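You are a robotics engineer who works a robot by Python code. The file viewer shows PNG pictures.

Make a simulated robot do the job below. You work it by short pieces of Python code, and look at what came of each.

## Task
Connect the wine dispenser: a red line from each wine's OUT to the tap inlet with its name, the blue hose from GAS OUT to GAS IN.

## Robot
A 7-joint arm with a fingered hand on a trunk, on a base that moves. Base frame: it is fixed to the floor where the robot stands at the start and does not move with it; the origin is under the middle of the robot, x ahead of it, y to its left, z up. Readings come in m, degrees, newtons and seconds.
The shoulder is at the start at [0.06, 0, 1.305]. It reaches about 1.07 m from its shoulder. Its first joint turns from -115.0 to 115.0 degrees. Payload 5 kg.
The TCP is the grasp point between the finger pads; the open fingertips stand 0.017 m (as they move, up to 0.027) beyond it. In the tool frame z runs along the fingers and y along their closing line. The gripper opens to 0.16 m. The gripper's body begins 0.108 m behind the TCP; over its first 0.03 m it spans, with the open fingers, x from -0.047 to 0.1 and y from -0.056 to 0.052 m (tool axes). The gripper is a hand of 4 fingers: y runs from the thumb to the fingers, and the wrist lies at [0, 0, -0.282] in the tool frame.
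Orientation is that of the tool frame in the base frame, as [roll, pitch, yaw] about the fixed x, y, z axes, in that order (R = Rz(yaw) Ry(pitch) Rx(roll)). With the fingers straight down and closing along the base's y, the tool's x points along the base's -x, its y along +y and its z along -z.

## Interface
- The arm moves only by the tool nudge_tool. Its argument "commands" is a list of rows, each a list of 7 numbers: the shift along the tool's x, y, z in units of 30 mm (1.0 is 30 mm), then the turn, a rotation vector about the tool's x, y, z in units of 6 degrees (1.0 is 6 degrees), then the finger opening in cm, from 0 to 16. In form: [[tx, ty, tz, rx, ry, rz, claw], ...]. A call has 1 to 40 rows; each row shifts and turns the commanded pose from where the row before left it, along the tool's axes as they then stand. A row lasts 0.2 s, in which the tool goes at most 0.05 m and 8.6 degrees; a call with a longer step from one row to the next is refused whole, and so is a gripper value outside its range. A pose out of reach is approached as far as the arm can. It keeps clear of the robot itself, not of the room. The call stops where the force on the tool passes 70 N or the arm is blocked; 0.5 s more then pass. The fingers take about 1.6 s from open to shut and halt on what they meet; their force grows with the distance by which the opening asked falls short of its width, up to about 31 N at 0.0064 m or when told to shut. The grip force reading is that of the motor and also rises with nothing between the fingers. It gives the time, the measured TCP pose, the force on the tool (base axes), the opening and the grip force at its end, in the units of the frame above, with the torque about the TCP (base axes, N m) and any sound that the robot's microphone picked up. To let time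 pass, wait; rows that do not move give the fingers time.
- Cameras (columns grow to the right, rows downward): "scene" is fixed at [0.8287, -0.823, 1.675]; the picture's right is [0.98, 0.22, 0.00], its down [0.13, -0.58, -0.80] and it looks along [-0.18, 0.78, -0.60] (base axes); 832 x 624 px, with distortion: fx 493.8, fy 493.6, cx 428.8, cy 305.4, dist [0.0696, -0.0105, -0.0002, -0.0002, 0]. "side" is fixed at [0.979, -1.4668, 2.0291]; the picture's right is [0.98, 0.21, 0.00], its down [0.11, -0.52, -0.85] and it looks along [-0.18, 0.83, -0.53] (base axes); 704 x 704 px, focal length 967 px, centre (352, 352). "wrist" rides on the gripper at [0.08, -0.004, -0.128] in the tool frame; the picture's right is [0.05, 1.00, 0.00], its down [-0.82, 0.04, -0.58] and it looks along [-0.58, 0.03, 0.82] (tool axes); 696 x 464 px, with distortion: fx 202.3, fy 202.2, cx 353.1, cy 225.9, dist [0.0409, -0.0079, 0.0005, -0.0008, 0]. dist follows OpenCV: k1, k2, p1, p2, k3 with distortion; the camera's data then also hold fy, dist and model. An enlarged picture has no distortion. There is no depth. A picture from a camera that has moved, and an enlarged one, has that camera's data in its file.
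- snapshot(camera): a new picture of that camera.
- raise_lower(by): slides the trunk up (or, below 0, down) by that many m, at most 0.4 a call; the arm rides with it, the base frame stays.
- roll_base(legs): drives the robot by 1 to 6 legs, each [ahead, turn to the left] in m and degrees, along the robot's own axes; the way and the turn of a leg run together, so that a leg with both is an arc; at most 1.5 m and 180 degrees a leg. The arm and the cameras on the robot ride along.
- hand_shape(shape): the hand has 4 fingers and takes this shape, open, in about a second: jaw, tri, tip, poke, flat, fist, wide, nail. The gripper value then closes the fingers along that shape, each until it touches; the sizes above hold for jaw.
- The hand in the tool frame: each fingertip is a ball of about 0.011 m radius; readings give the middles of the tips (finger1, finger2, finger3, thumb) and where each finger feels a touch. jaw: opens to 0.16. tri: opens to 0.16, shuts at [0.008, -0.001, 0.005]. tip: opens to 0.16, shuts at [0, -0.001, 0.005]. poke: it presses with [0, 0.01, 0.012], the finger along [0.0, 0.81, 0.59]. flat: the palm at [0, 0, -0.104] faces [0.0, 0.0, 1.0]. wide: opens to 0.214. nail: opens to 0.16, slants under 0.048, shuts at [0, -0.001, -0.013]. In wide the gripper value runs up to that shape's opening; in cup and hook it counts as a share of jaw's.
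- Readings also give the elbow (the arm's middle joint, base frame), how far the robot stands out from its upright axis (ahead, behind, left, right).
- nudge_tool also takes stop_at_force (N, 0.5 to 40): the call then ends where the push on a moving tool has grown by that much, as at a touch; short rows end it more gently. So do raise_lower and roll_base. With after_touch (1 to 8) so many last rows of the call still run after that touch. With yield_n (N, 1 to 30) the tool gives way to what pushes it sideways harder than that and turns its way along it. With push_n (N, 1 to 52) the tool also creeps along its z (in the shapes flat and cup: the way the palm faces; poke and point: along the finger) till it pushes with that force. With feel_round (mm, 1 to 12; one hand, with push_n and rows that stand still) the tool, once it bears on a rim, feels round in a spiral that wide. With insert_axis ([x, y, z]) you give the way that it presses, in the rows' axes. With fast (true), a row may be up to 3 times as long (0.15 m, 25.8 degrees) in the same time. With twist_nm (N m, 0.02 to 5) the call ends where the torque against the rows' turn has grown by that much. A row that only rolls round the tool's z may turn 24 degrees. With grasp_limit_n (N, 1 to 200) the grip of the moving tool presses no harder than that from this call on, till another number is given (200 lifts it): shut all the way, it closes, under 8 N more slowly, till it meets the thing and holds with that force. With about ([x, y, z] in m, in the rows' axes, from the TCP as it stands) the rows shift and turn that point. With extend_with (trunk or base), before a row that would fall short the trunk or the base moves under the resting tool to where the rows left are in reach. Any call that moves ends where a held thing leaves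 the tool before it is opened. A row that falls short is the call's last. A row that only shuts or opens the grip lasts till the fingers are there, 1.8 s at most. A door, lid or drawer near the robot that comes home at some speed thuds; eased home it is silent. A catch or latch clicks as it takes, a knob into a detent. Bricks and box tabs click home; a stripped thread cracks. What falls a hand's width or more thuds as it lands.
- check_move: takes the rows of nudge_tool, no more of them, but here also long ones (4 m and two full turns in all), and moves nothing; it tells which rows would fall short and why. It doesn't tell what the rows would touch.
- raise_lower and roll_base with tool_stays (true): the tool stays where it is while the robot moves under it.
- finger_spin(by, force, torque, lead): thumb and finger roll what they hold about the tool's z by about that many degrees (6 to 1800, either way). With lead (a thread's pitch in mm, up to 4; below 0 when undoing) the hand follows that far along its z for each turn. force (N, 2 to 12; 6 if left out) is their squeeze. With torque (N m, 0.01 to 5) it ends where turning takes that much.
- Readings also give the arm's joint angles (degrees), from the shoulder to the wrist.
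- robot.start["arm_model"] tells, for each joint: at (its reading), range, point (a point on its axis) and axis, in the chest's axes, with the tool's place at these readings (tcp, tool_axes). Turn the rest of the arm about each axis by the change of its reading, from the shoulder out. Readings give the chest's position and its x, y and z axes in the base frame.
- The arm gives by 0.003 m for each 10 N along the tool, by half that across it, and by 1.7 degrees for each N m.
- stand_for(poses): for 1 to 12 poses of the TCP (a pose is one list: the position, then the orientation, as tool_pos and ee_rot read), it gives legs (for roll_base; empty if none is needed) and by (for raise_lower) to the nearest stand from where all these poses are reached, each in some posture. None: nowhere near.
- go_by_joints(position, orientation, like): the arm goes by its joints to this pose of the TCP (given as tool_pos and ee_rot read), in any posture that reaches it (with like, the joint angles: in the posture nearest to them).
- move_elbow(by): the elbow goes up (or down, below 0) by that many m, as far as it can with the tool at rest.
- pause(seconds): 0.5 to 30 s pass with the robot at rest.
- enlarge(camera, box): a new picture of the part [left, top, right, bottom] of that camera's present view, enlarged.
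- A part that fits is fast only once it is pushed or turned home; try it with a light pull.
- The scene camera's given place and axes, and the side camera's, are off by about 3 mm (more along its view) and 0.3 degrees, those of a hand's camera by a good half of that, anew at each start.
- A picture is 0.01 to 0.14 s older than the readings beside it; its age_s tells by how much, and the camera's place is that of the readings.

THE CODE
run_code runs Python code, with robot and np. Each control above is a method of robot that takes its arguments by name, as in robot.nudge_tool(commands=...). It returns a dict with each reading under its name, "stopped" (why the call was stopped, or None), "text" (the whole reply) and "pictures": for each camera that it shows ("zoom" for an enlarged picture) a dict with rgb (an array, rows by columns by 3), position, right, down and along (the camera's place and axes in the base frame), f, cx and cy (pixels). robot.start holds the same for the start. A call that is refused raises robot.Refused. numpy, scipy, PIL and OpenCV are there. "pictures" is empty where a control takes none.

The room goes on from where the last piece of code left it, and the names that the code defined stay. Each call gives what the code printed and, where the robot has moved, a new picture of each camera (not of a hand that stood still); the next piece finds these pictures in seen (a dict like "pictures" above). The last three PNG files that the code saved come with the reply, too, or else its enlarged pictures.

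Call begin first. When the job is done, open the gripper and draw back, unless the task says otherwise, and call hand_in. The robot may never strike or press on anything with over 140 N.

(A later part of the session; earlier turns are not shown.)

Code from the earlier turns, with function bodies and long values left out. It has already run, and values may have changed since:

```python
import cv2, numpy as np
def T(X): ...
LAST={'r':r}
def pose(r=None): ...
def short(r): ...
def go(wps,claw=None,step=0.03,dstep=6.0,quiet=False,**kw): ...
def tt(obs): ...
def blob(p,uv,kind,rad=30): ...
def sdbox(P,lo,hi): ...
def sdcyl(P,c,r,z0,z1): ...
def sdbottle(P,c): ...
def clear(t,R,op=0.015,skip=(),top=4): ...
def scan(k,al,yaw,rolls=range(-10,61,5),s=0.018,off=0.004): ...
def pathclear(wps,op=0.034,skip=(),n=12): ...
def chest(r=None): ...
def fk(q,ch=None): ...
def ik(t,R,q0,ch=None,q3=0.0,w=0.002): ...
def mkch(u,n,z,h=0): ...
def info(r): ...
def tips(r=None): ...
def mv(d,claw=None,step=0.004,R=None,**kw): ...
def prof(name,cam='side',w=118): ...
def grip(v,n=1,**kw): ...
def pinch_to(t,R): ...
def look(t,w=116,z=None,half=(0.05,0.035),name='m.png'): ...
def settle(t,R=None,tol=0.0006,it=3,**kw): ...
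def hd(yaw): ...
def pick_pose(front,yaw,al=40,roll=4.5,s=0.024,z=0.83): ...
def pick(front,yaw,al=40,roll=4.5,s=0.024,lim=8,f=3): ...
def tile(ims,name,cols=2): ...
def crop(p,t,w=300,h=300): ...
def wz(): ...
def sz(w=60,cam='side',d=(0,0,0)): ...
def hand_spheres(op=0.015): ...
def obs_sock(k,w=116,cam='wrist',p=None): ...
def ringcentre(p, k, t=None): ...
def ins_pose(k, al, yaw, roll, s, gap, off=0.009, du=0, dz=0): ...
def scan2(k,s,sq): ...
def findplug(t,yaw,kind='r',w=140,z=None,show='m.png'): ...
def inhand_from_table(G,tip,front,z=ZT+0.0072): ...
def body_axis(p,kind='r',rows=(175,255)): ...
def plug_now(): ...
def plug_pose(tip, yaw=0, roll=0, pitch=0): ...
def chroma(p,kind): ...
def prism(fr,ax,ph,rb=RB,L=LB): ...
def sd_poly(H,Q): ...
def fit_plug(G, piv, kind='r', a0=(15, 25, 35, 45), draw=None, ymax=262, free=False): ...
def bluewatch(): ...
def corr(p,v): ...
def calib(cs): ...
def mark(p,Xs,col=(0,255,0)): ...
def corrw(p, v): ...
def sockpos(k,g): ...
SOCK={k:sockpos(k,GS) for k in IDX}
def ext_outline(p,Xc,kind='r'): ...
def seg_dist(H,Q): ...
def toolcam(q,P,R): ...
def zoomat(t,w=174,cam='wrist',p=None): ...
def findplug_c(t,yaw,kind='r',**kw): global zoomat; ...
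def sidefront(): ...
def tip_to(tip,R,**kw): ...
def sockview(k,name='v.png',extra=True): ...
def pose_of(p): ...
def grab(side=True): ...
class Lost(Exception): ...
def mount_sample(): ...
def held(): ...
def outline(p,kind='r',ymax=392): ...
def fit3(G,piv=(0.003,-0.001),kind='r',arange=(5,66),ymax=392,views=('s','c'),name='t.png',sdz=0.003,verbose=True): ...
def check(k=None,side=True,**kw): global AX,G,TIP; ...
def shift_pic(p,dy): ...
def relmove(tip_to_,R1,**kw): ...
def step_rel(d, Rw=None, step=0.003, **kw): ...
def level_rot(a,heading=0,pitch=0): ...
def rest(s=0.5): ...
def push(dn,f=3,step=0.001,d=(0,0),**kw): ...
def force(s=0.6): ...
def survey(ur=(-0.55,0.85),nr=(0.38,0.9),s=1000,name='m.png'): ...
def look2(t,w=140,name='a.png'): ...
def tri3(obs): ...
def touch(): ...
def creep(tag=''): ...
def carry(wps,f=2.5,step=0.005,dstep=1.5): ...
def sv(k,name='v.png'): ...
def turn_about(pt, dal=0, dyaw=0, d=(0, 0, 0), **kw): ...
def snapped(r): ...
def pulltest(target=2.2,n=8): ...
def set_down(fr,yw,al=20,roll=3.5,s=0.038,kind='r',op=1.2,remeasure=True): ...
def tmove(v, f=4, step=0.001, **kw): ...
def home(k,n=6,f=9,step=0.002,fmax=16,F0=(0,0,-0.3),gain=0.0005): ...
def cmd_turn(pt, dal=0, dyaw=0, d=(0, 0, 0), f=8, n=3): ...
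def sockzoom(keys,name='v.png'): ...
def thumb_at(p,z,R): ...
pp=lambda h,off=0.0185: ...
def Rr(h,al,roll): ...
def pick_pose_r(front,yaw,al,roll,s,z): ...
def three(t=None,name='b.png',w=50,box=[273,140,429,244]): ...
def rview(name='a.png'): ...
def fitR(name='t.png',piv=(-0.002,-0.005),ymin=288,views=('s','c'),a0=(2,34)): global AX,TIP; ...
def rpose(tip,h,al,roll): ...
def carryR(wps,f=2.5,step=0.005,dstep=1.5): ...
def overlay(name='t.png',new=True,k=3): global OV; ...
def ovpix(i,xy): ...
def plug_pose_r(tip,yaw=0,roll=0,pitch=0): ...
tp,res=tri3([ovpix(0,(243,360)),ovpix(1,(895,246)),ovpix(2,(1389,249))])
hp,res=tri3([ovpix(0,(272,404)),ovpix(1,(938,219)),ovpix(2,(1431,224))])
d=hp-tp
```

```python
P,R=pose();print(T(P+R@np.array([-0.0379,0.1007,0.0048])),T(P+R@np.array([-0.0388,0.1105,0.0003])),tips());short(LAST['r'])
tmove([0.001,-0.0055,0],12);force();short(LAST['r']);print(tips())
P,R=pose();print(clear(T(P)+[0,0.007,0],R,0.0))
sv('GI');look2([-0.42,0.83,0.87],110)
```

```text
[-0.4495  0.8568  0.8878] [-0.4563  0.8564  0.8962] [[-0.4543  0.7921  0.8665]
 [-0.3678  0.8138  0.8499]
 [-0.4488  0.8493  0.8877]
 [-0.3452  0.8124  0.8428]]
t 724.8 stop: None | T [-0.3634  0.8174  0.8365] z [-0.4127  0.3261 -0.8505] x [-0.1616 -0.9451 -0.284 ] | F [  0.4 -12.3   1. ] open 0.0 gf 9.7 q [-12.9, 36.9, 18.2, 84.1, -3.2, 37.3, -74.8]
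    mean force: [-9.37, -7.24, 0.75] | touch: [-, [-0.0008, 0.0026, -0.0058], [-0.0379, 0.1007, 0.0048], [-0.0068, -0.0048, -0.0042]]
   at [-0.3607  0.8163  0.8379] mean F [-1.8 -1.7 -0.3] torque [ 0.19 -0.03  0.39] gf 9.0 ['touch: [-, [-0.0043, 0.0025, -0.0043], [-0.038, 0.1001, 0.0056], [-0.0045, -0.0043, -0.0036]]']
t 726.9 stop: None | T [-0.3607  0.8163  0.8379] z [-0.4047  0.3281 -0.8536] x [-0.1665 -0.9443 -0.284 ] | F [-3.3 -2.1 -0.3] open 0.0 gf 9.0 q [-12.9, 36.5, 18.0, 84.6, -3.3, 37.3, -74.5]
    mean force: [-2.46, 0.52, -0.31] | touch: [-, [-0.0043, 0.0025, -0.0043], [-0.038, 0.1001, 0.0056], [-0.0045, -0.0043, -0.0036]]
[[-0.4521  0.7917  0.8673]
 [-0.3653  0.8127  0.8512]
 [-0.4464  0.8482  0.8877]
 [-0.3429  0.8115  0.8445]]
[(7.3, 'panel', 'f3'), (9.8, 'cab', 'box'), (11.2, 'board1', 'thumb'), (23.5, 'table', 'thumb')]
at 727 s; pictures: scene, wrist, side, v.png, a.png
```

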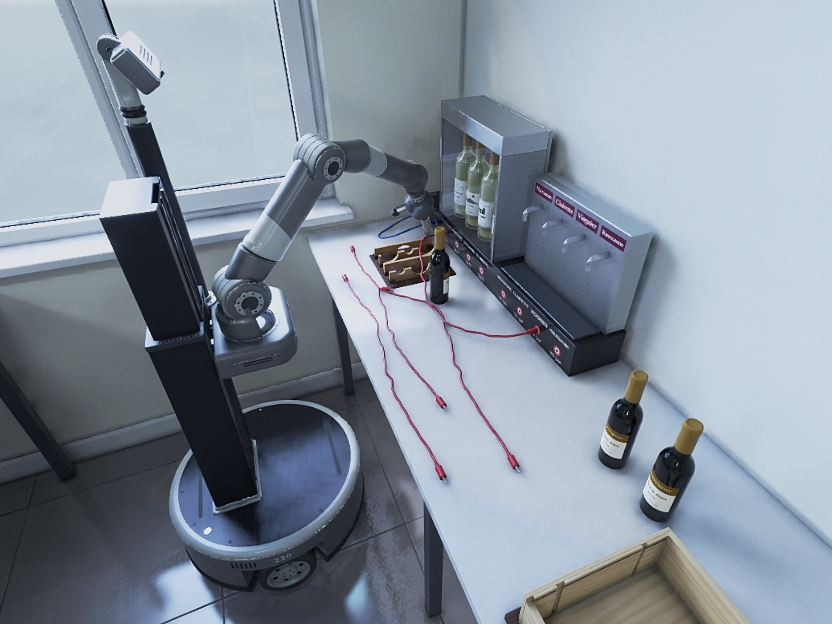

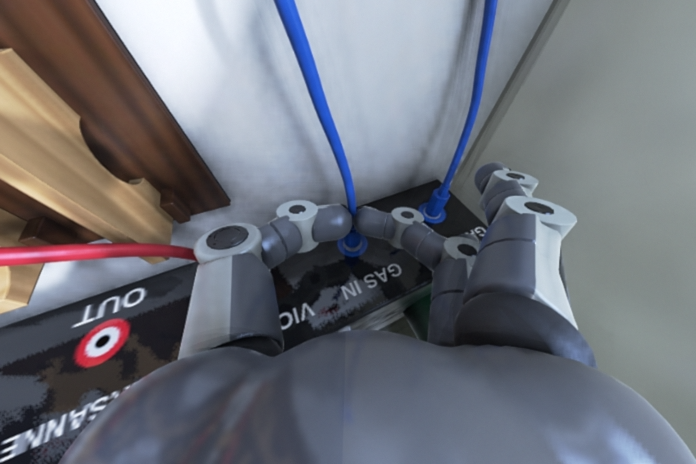

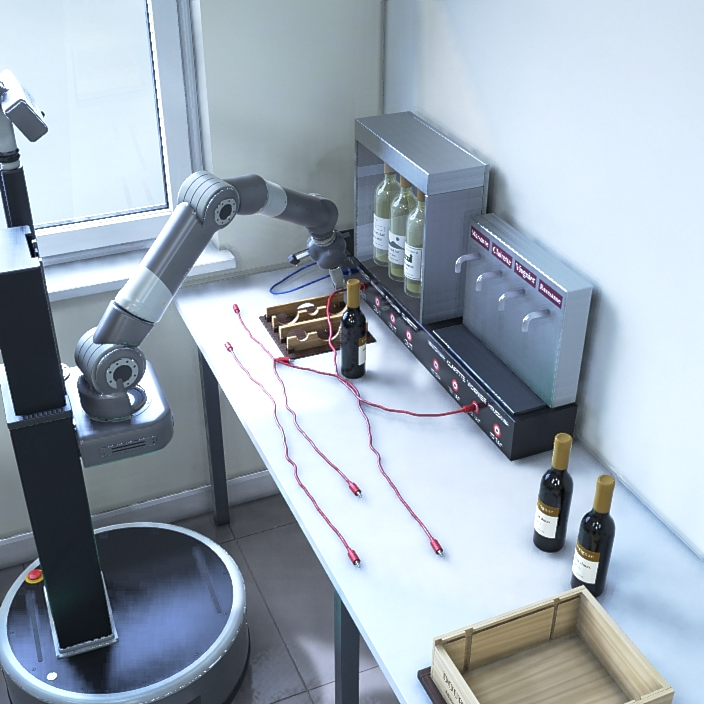

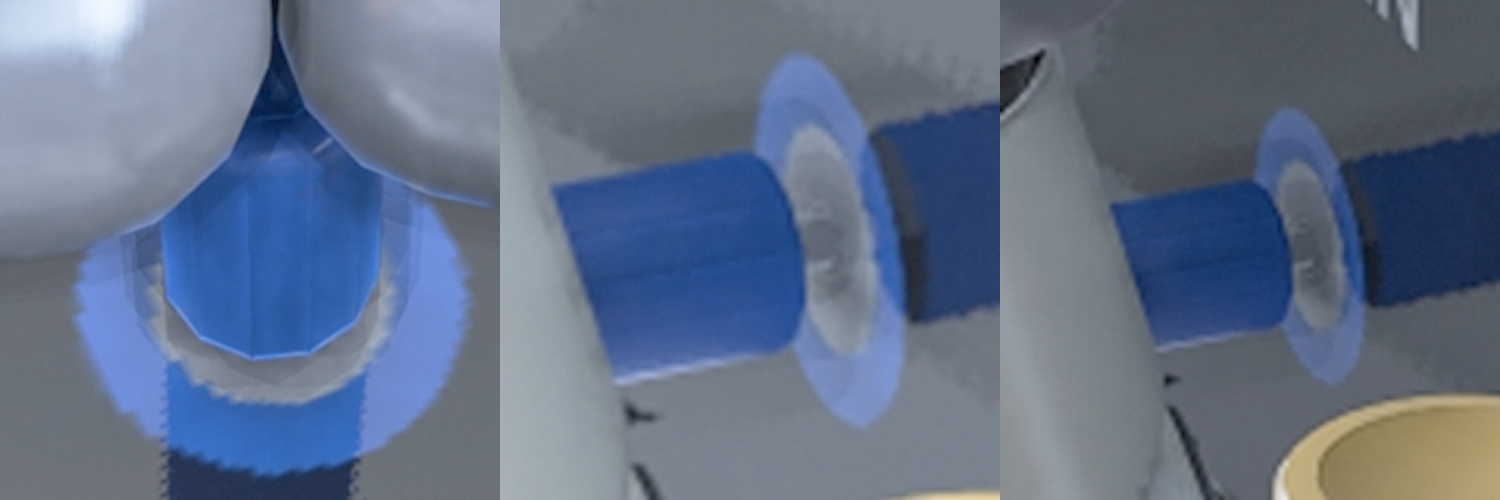

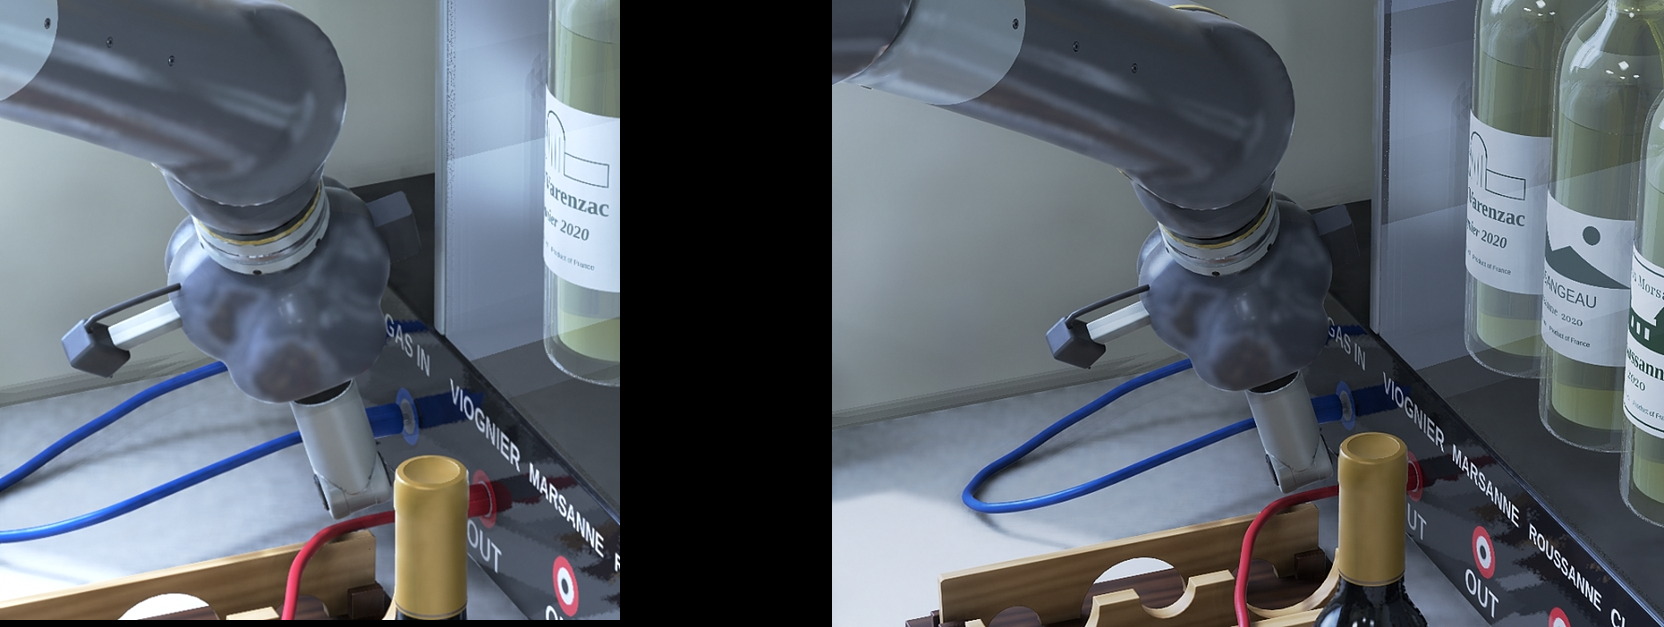

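```python
cmd_turn((-0.004,0,-0.002),dal=3,dyaw=4,d=(-0.0005,0,0),n=5);force();print(tips());sv('GI')
```

```text
at [-0.3593  0.8171  0.837 ] mean F [-0.6  0.7 -0.4] torque [ 0.02 -0.02  0.01] gf 4.2 ['touch: [-, [-0.0017, 0.0028, -0.0064], -, [-0.0061, -0.0044, -0.0028]]']
[[-0.4568  0.7841  0.874 ]
 [-0.3646  0.8123  0.8513]
 [-0.4489  0.8404  0.8928]
 [-0.3412  0.8131  0.8433]]
at 729 s; pictures: scene, wrist, side, v.png
```

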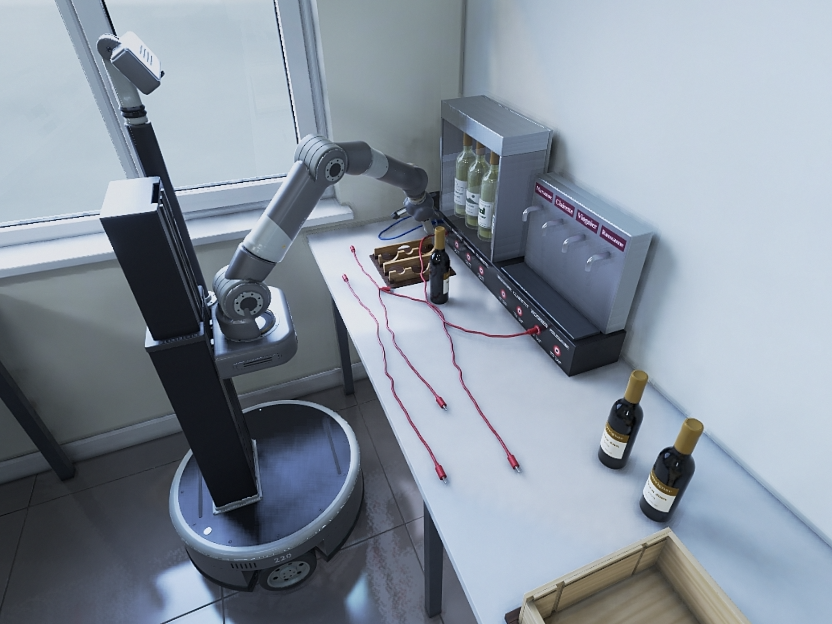

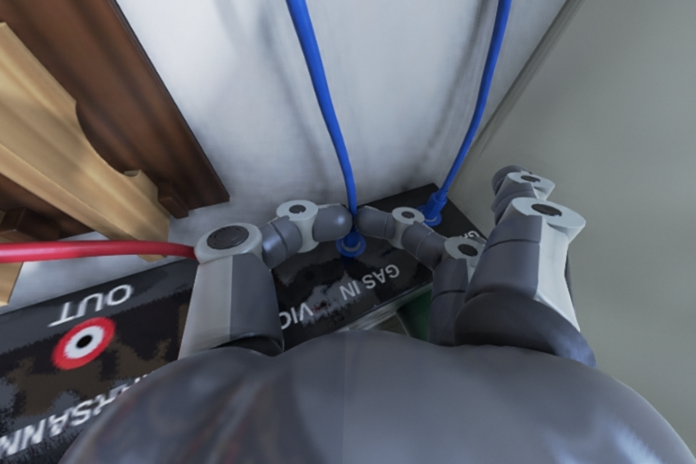

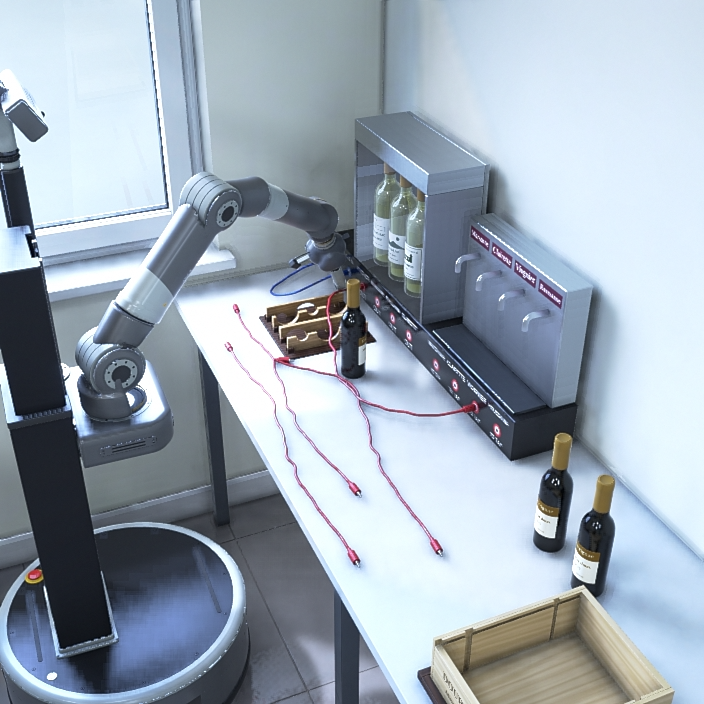

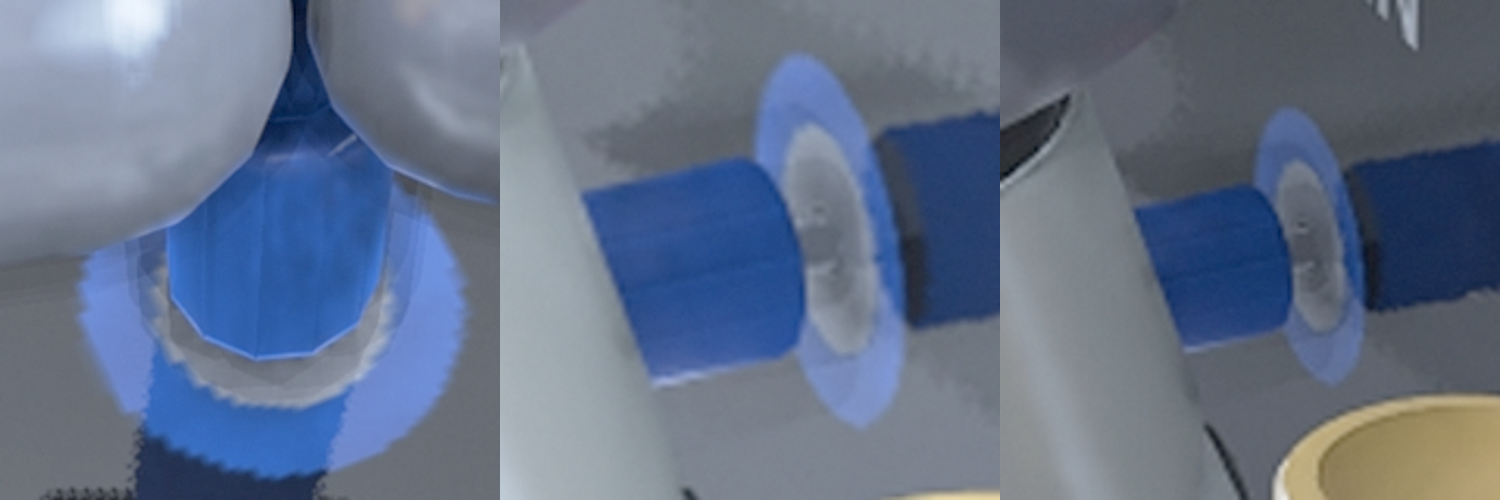

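```python
tmove([-0.001,0,0.0002],3);force();sv('GI','a.png')
ok=home('GI',5);sv('GI');print(tips())
```

```text
at [-0.3613  0.8157  0.837 ] mean F [ 1.  -1.3 -0.4] torque [-0.01  0.04 -0.03] gf 5.3 ['touch: [-, [-0.0027, 0.0032, -0.0067], -, [-0.0075, -0.0047, -0.0022]]']
   step [ 0.2  2.  -0.3]   at [-0.3613  0.8168  0.8357] mean F [ 1.  -4.6 -0.7] torque [ 0.01 -0.01 -0.04] gf 9.0 ['touch: [-, [-0.0027, 0.0025, -0.0061], -, [-0.0072, -0.0049, -0.0029]]']
   step [ 0.3  2.  -0. ]   at [-0.362   0.8164  0.8385] mean F [ 1.5 -6.9 -1.2] torque [ 0.03 -0.01 -0.08] gf 8.5 ['touch: [-, [-0.0022, 0.0026, -0.0054], -, [-0.0061, -0.0054, -0.0031]]']
   step [ 0.5  2.  -0.3]   at [-0.3611  0.8166  0.8364] mean F [ 1.2 -9.2 -0.6] torque [-0.01  0.01 -0.06] gf 9.5 ['touch: [-, [-0.0015, 0.0017, -0.006], -, [-0.0049, -0.0052, -0.0036]]']
   step [ 0.4  2.  -0. ]   at [-0.3601  0.818   0.8361] mean F [  0.1 -10.5  -1. ] torque [ 0.05  0.02 -0.07] gf 8.8 ['touch: [-, [-0.0018, 0.003, -0.0046], -, [-0.0039, -0.0054, -0.005]]']
   step [ 0.   2.  -0.2]   at [-0.3609  0.8211  0.8355] mean F [  0.4 -10.   -0.1] torque [ 0.03 -0.01 -0.05] gf 9.2 ['touch: [-, [-0.0021, 0.003, -0.0061], [-0.0401, 0.0945, 0.0073], [-0.0041, -0.004, -0.0046]]']
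[[-0.4511  0.7902  0.864 ]
 [-0.3648  0.8167  0.8497]
 [-0.4442  0.8459  0.8834]
 [-0.3434  0.8165  0.8416]]
at 739 s; pictures: scene, wrist, side, a.png, v.png
```

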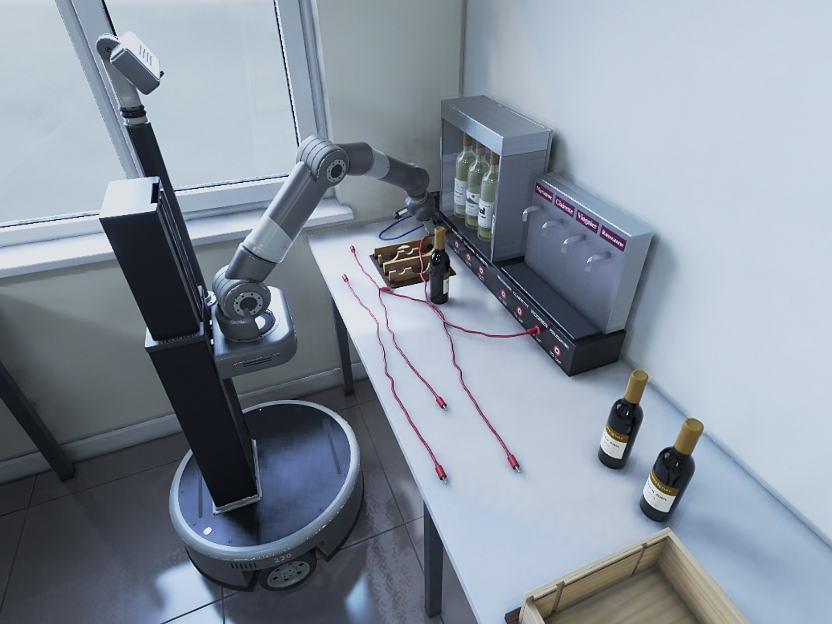

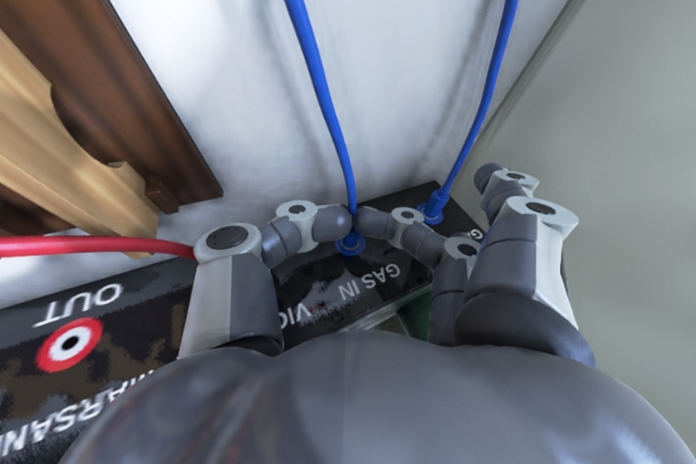

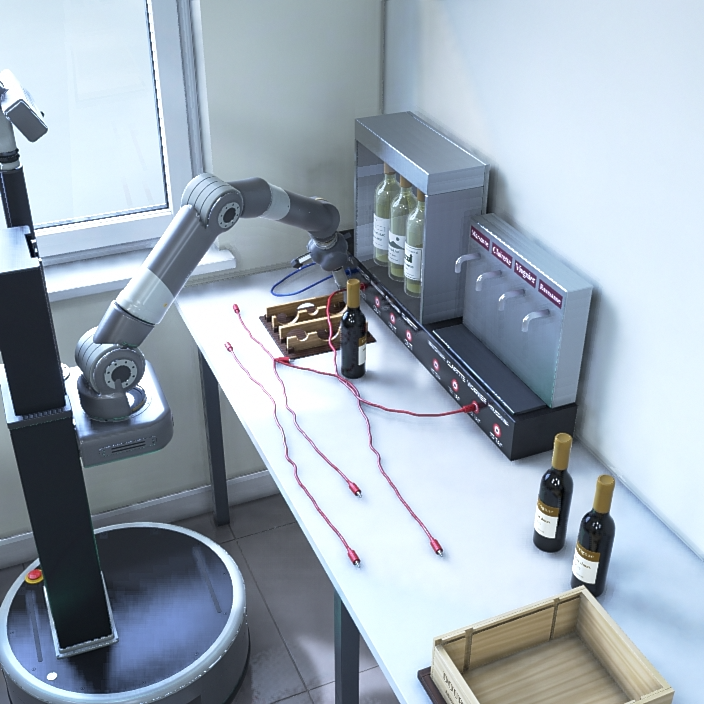

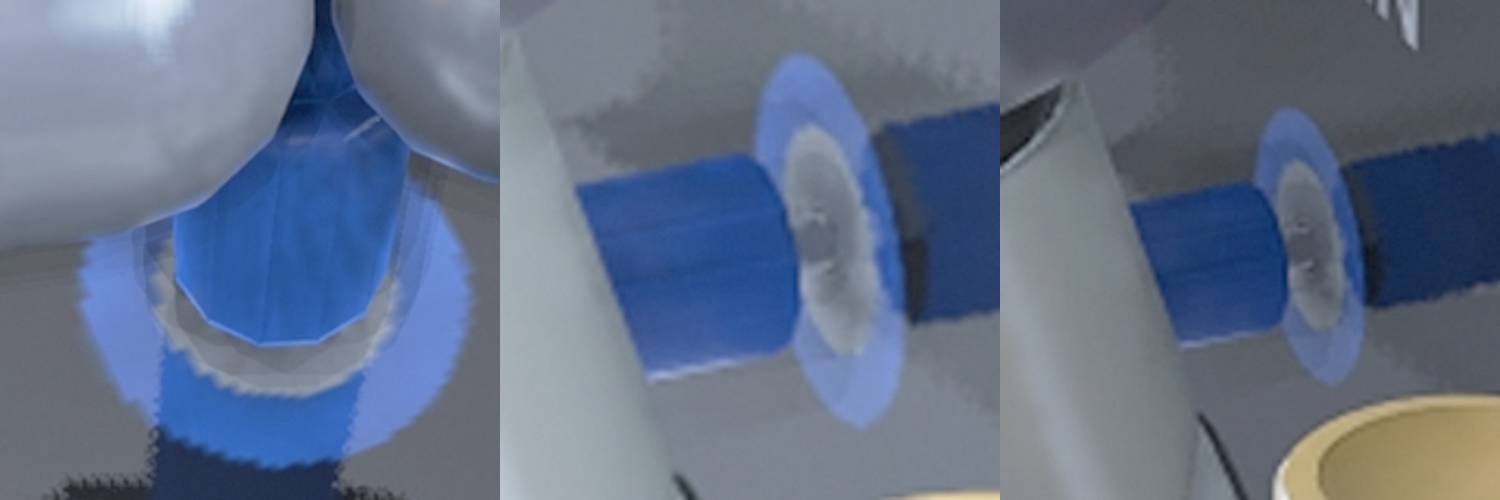

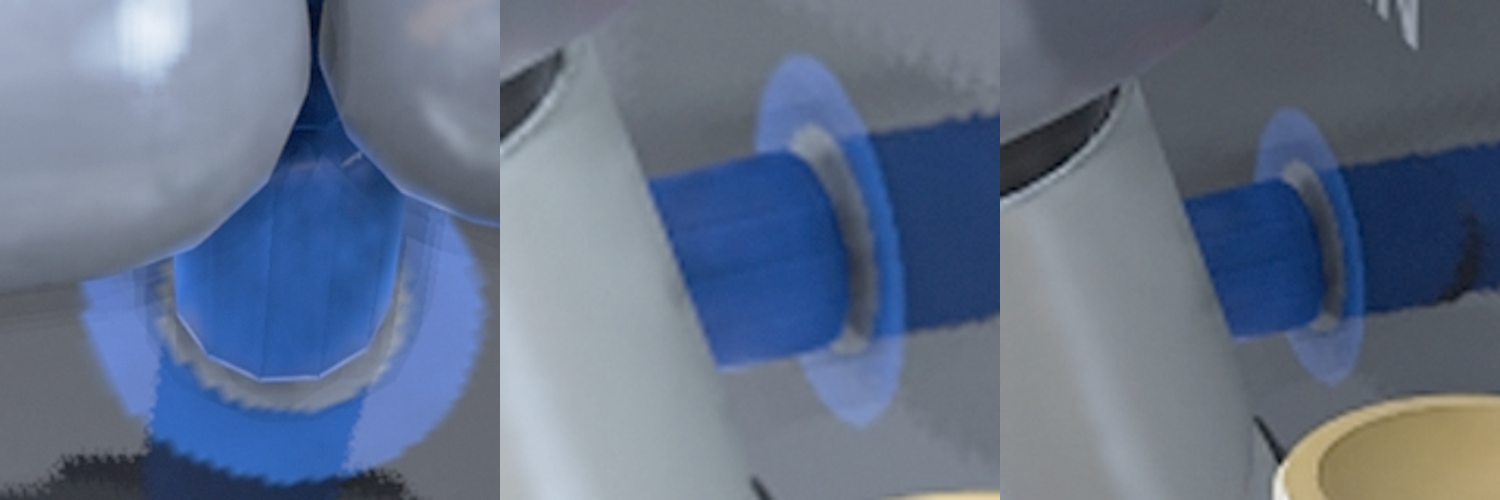

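```python
ok=home('GI',2,step=0.0015);sv('GI');print(tips());print(LAST['r']['text'][-400:])
```

```text
step [-0.   1.5  0. ]   at [-0.3606  0.8224  0.836 ] mean F [  1.6 -11.   -0.4] torque [0.14 0.05 0.08] gf 8.9 ['touch: [-, [-0.0013, 0.0028, -0.0069], [-0.0392, 0.0938, 0.0074], [-0.0047, -0.0045, -0.0052]]']
SNAP
[[-0.4506  0.7912  0.8644]
 [-0.3644  0.818   0.8502]
 [-0.4439  0.8469  0.8839]
 [-0.343   0.8179  0.8421]]
.0392, 0.0938, 0.0074], [-0.0047, -0.0045, -0.0052]]
joint angles: [-10.3, 37.5, 20.9, 84.7, -2.8, 34.9, -79.3]
elbow: [0.3121, 0.2875, 1.2304]
trunk travel left (down, up): [-0.556, 0.434]
robot x, y, heading: [0.0871, 0.0592, 33.9]
stands out: [0.751, 0.302, 0.485, 0.345]
chest position: [0.082, 0.0563, 0.9452]
chest axes: [[0.829, 0.5593, 0.0007], [-0.5593, 0.829, 0.0], [-0.0006, -0.0004, 1.0]]
at 741 s; pictures: scene, wrist, side, v.png
```

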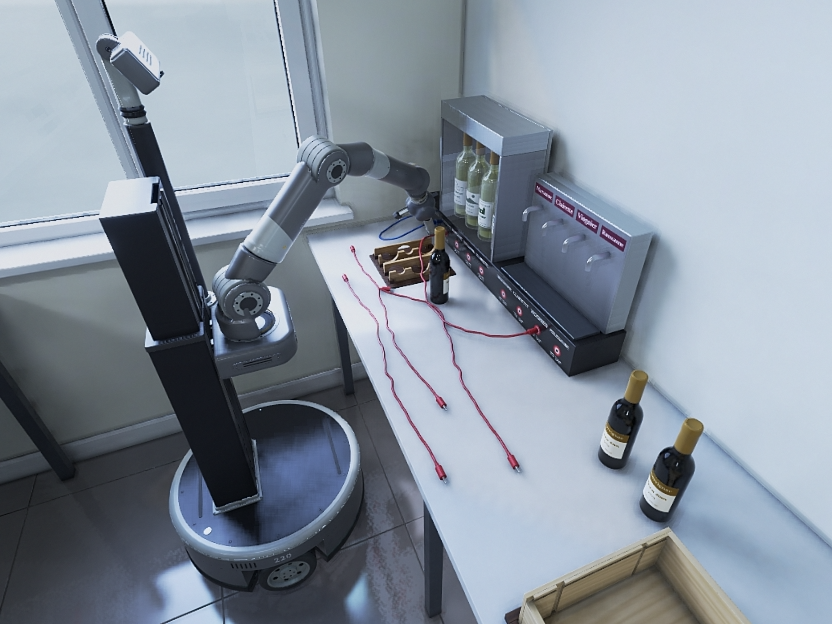

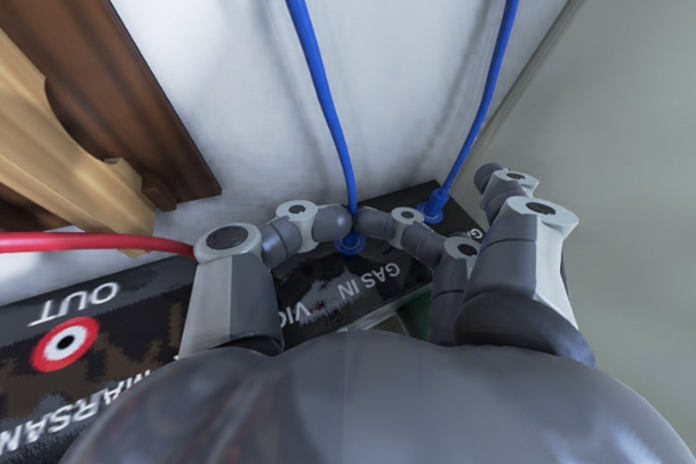

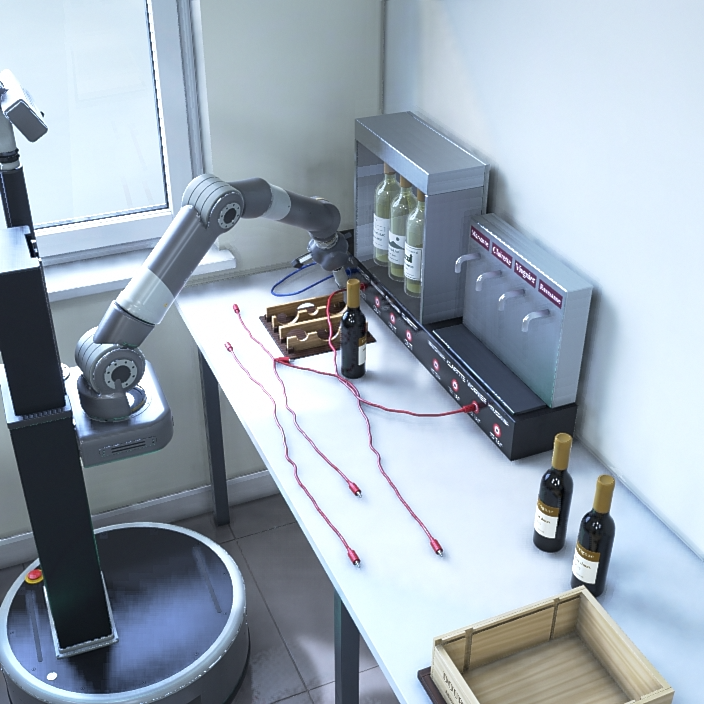

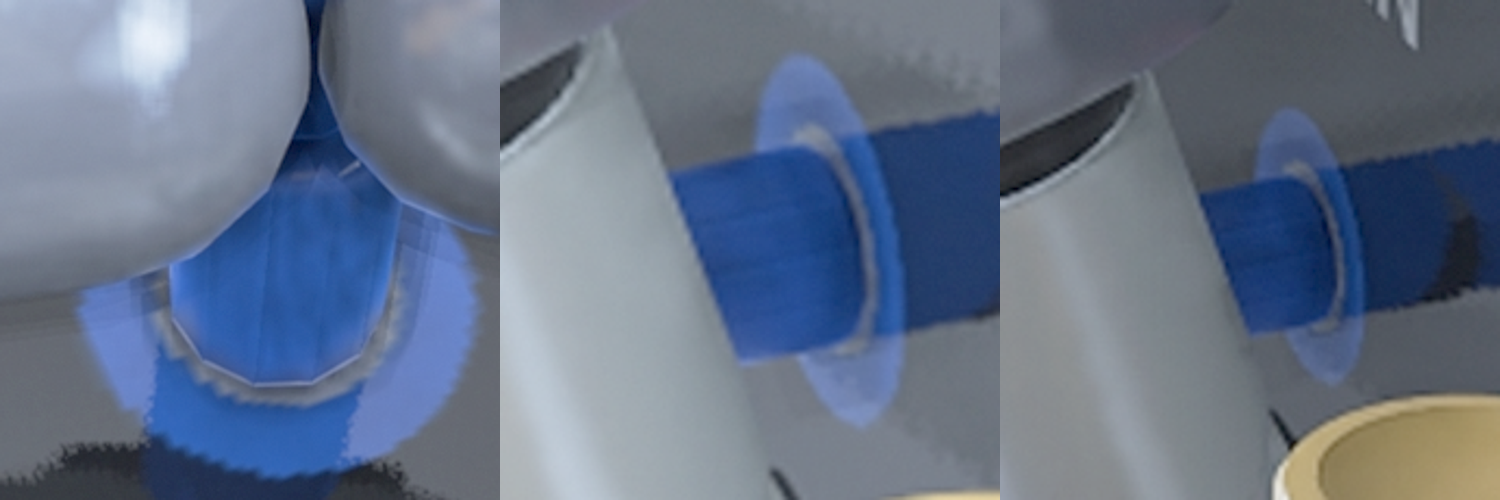

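```python
tmove([0.0003,0.0012,0],6);force()
tmove([0,-0.008,0],20);force()
pulltest(1.8);sv('GI','a.png')
F=force()
tmove([0,0.0015,0],5);force();sv('GI')
P,R=pose();print(clear(T(P),R,0.012))
```

```text
at [-0.3606  0.8228  0.8363] mean F [  1.4 -14.1  -1.4] torque [ 0.14 -0.    0.12] gf 8.7 ['touch: [-, [-0.0008, 0.0036, -0.0065], [-0.039, 0.0943, 0.0068], [-0.004, -0.0049, -0.0036]]']
   at [-0.3587  0.8212  0.8365] mean F [-2.5  1.8 -0.1] torque [ 0.   -0.01  0.06] gf 8.8 ['touch: [-, [-0.0039, 0.0033, -0.0048], [-0.0398, 0.0935, 0.0066], [-0.0049, -0.0043, -0.0043]]']
   at [-0.3586  0.821   0.8365] mean F [-2.7  3.6 -0.5] torque [-0.   -0.06  0.05] gf 9.5 ['touch: [-, [-0.0041, 0.0029, -0.0039], [-0.0402, 0.0943, 0.0072], [-0.0062, -0.0045, -0.0037]]']
   at [-0.3586  0.821   0.8365] mean F [-2.5  3.6 -0.6] torque [-0.02 -0.04  0.06] gf 9.0 ['touch: [-, [-0.0052, 0.0033, -0.0033], [-0.0398, 0.0936, 0.0083], [-0.006, -0.0047, -0.0034]]']
   at [-0.3589  0.821   0.8364] mean F [-0.4  0.3  0. ] torque [ 0.03 -0.02  0.04] gf 6.4 ['touch: [-, [-0.0016, 0.0039, -0.0057], [-0.0401, 0.0937, 0.0069], [-0.0043, -0.0045, -0.0041]]']
[(4.3, 'board1', 'thumb'), (14.3, 'panel', 'f3'), (14.6, 'cab', 'box'), (18.9, 'table', 'thumb')]
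at 749 s; pictures: scene, wrist, side, a.png, v.png
```

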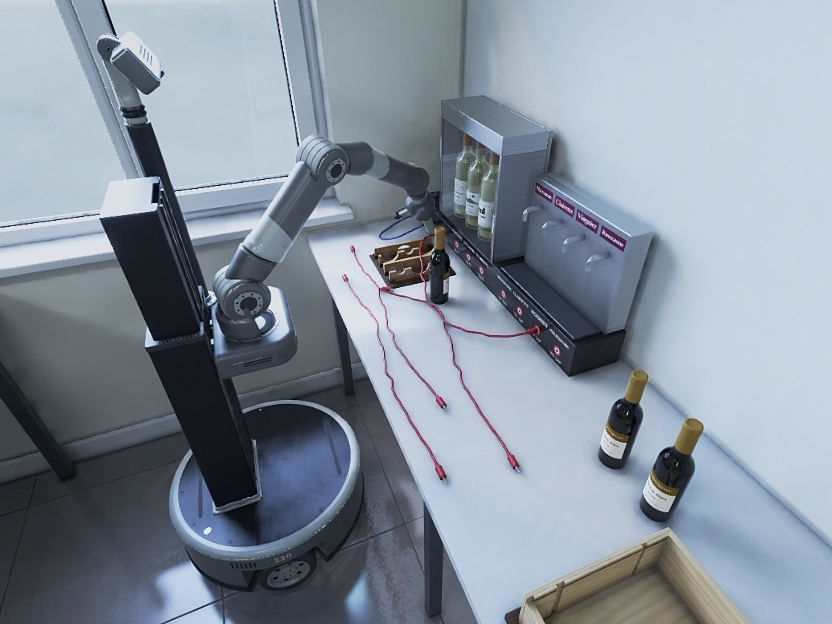

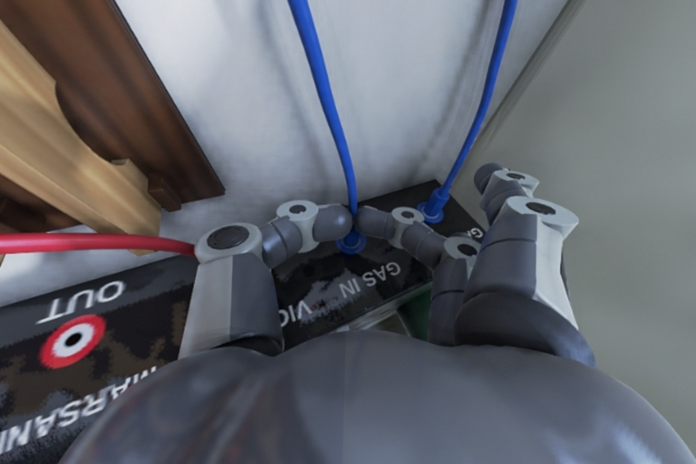

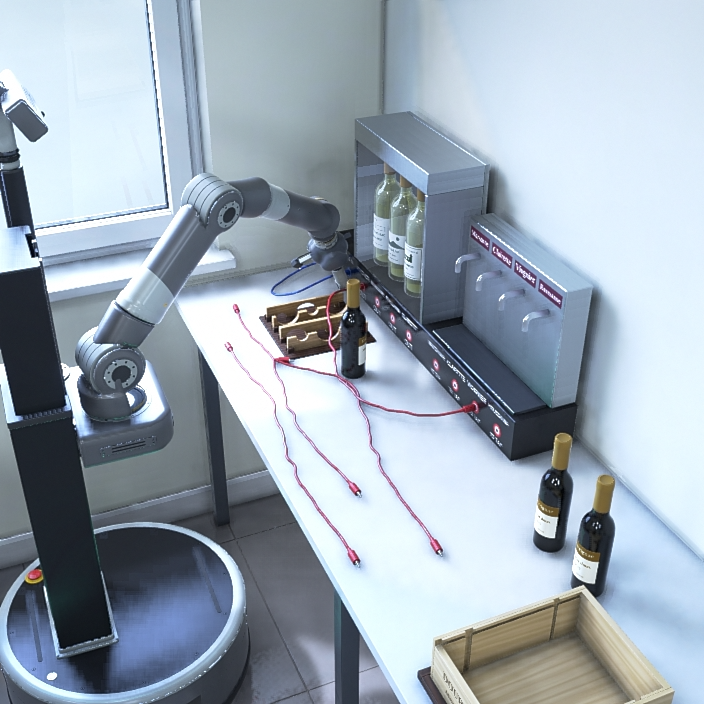

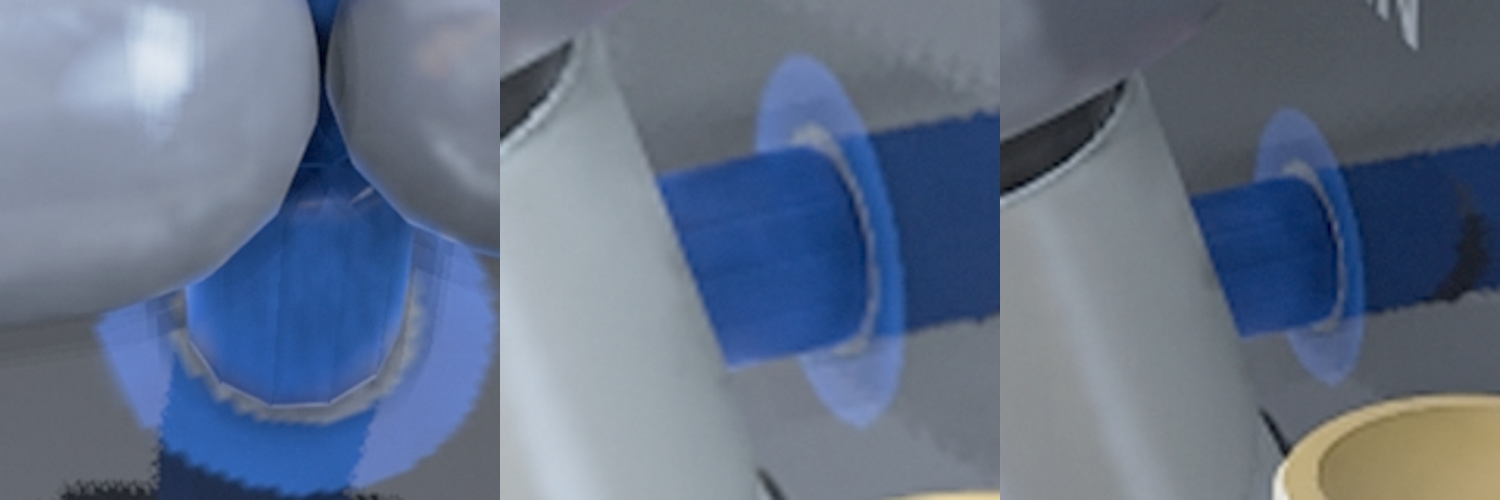

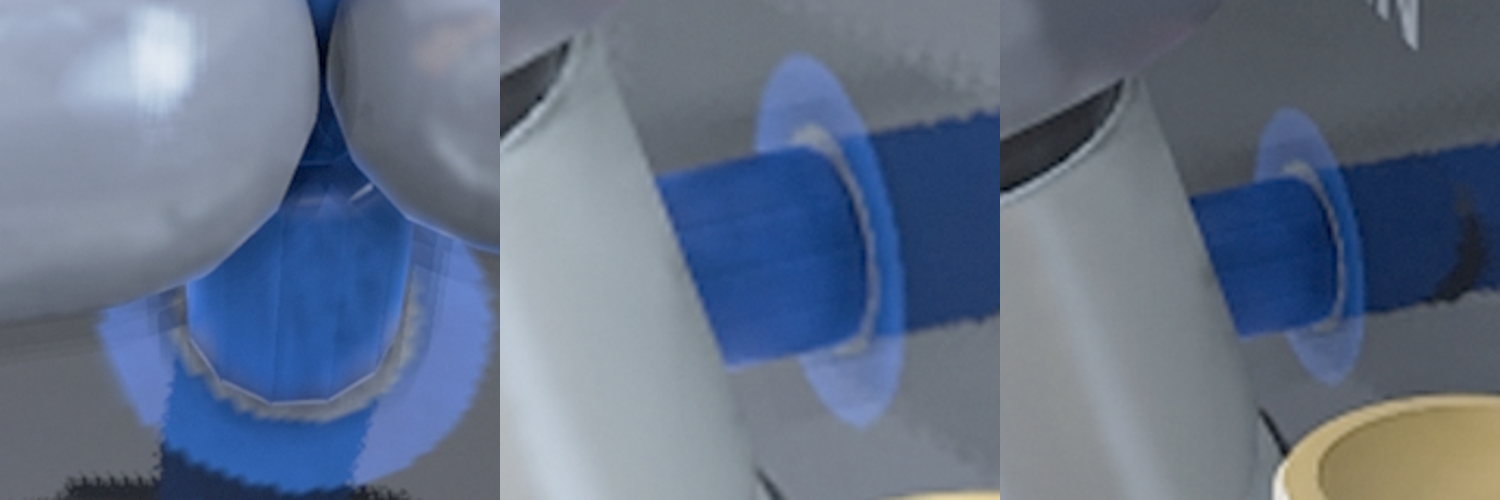

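```python
grip(1.1,3);force()
P,R=pose();z=T(R[:,2]);print(z)
tmove(-z*0.02,3,step=0.0015);force()
tmove([0.0,-0.03,0.04],3,step=0.004)
P,R=pose();w=[(np.array([-0.33,0.70,0.97]),Rr(0,15,10))];pathclear(w,0.011)
go(w,step=0.012,dstep=3,stop_at_force=5)
sockzoom(['GO','GI','VO','VT']);survey()
```

```text
t 750.1 stop: None | T [-0.3602  0.8208  0.8361] z [-0.4294  0.3419 -0.8359] x [-0.1102 -0.9385 -0.3272] | F [-1.2  0.5  0.5] open 0.0117 gf 0.1 q [-10.2, 37.1, 20.9, 85.2, -2.8, 34.7, -79.0]
    mean force: [-0.37, 1.81, -0.07]
   at [-0.3599  0.8218  0.8349] mean F [-1.8  0.8  0. ] torque [-0.01 -0.    0.01] gf 0.1 []
[-0.4294  0.3419 -0.8359]
   at [-0.3505  0.8156  0.8528] mean F [-0.2 -0.2  0.2] torque [0.01 0.   0.01] gf 0.1 []
clear [(46.2, 'board1', 'thumb')]
t 762.7 stop: None | T [-0.3269  0.7009  0.97  ] z [-0.171   0.2605 -0.9502] x [-0.0422 -0.9655 -0.2571] | F [ 0.1 -0.9  0.8] open 0.0109 gf 0.1 q [-20.3, 18.3, 15.6, 87.3, -23.9, 66.8, -71.7]
at 763 s; pictures: scene, wrist, side, v.png, m.png
```

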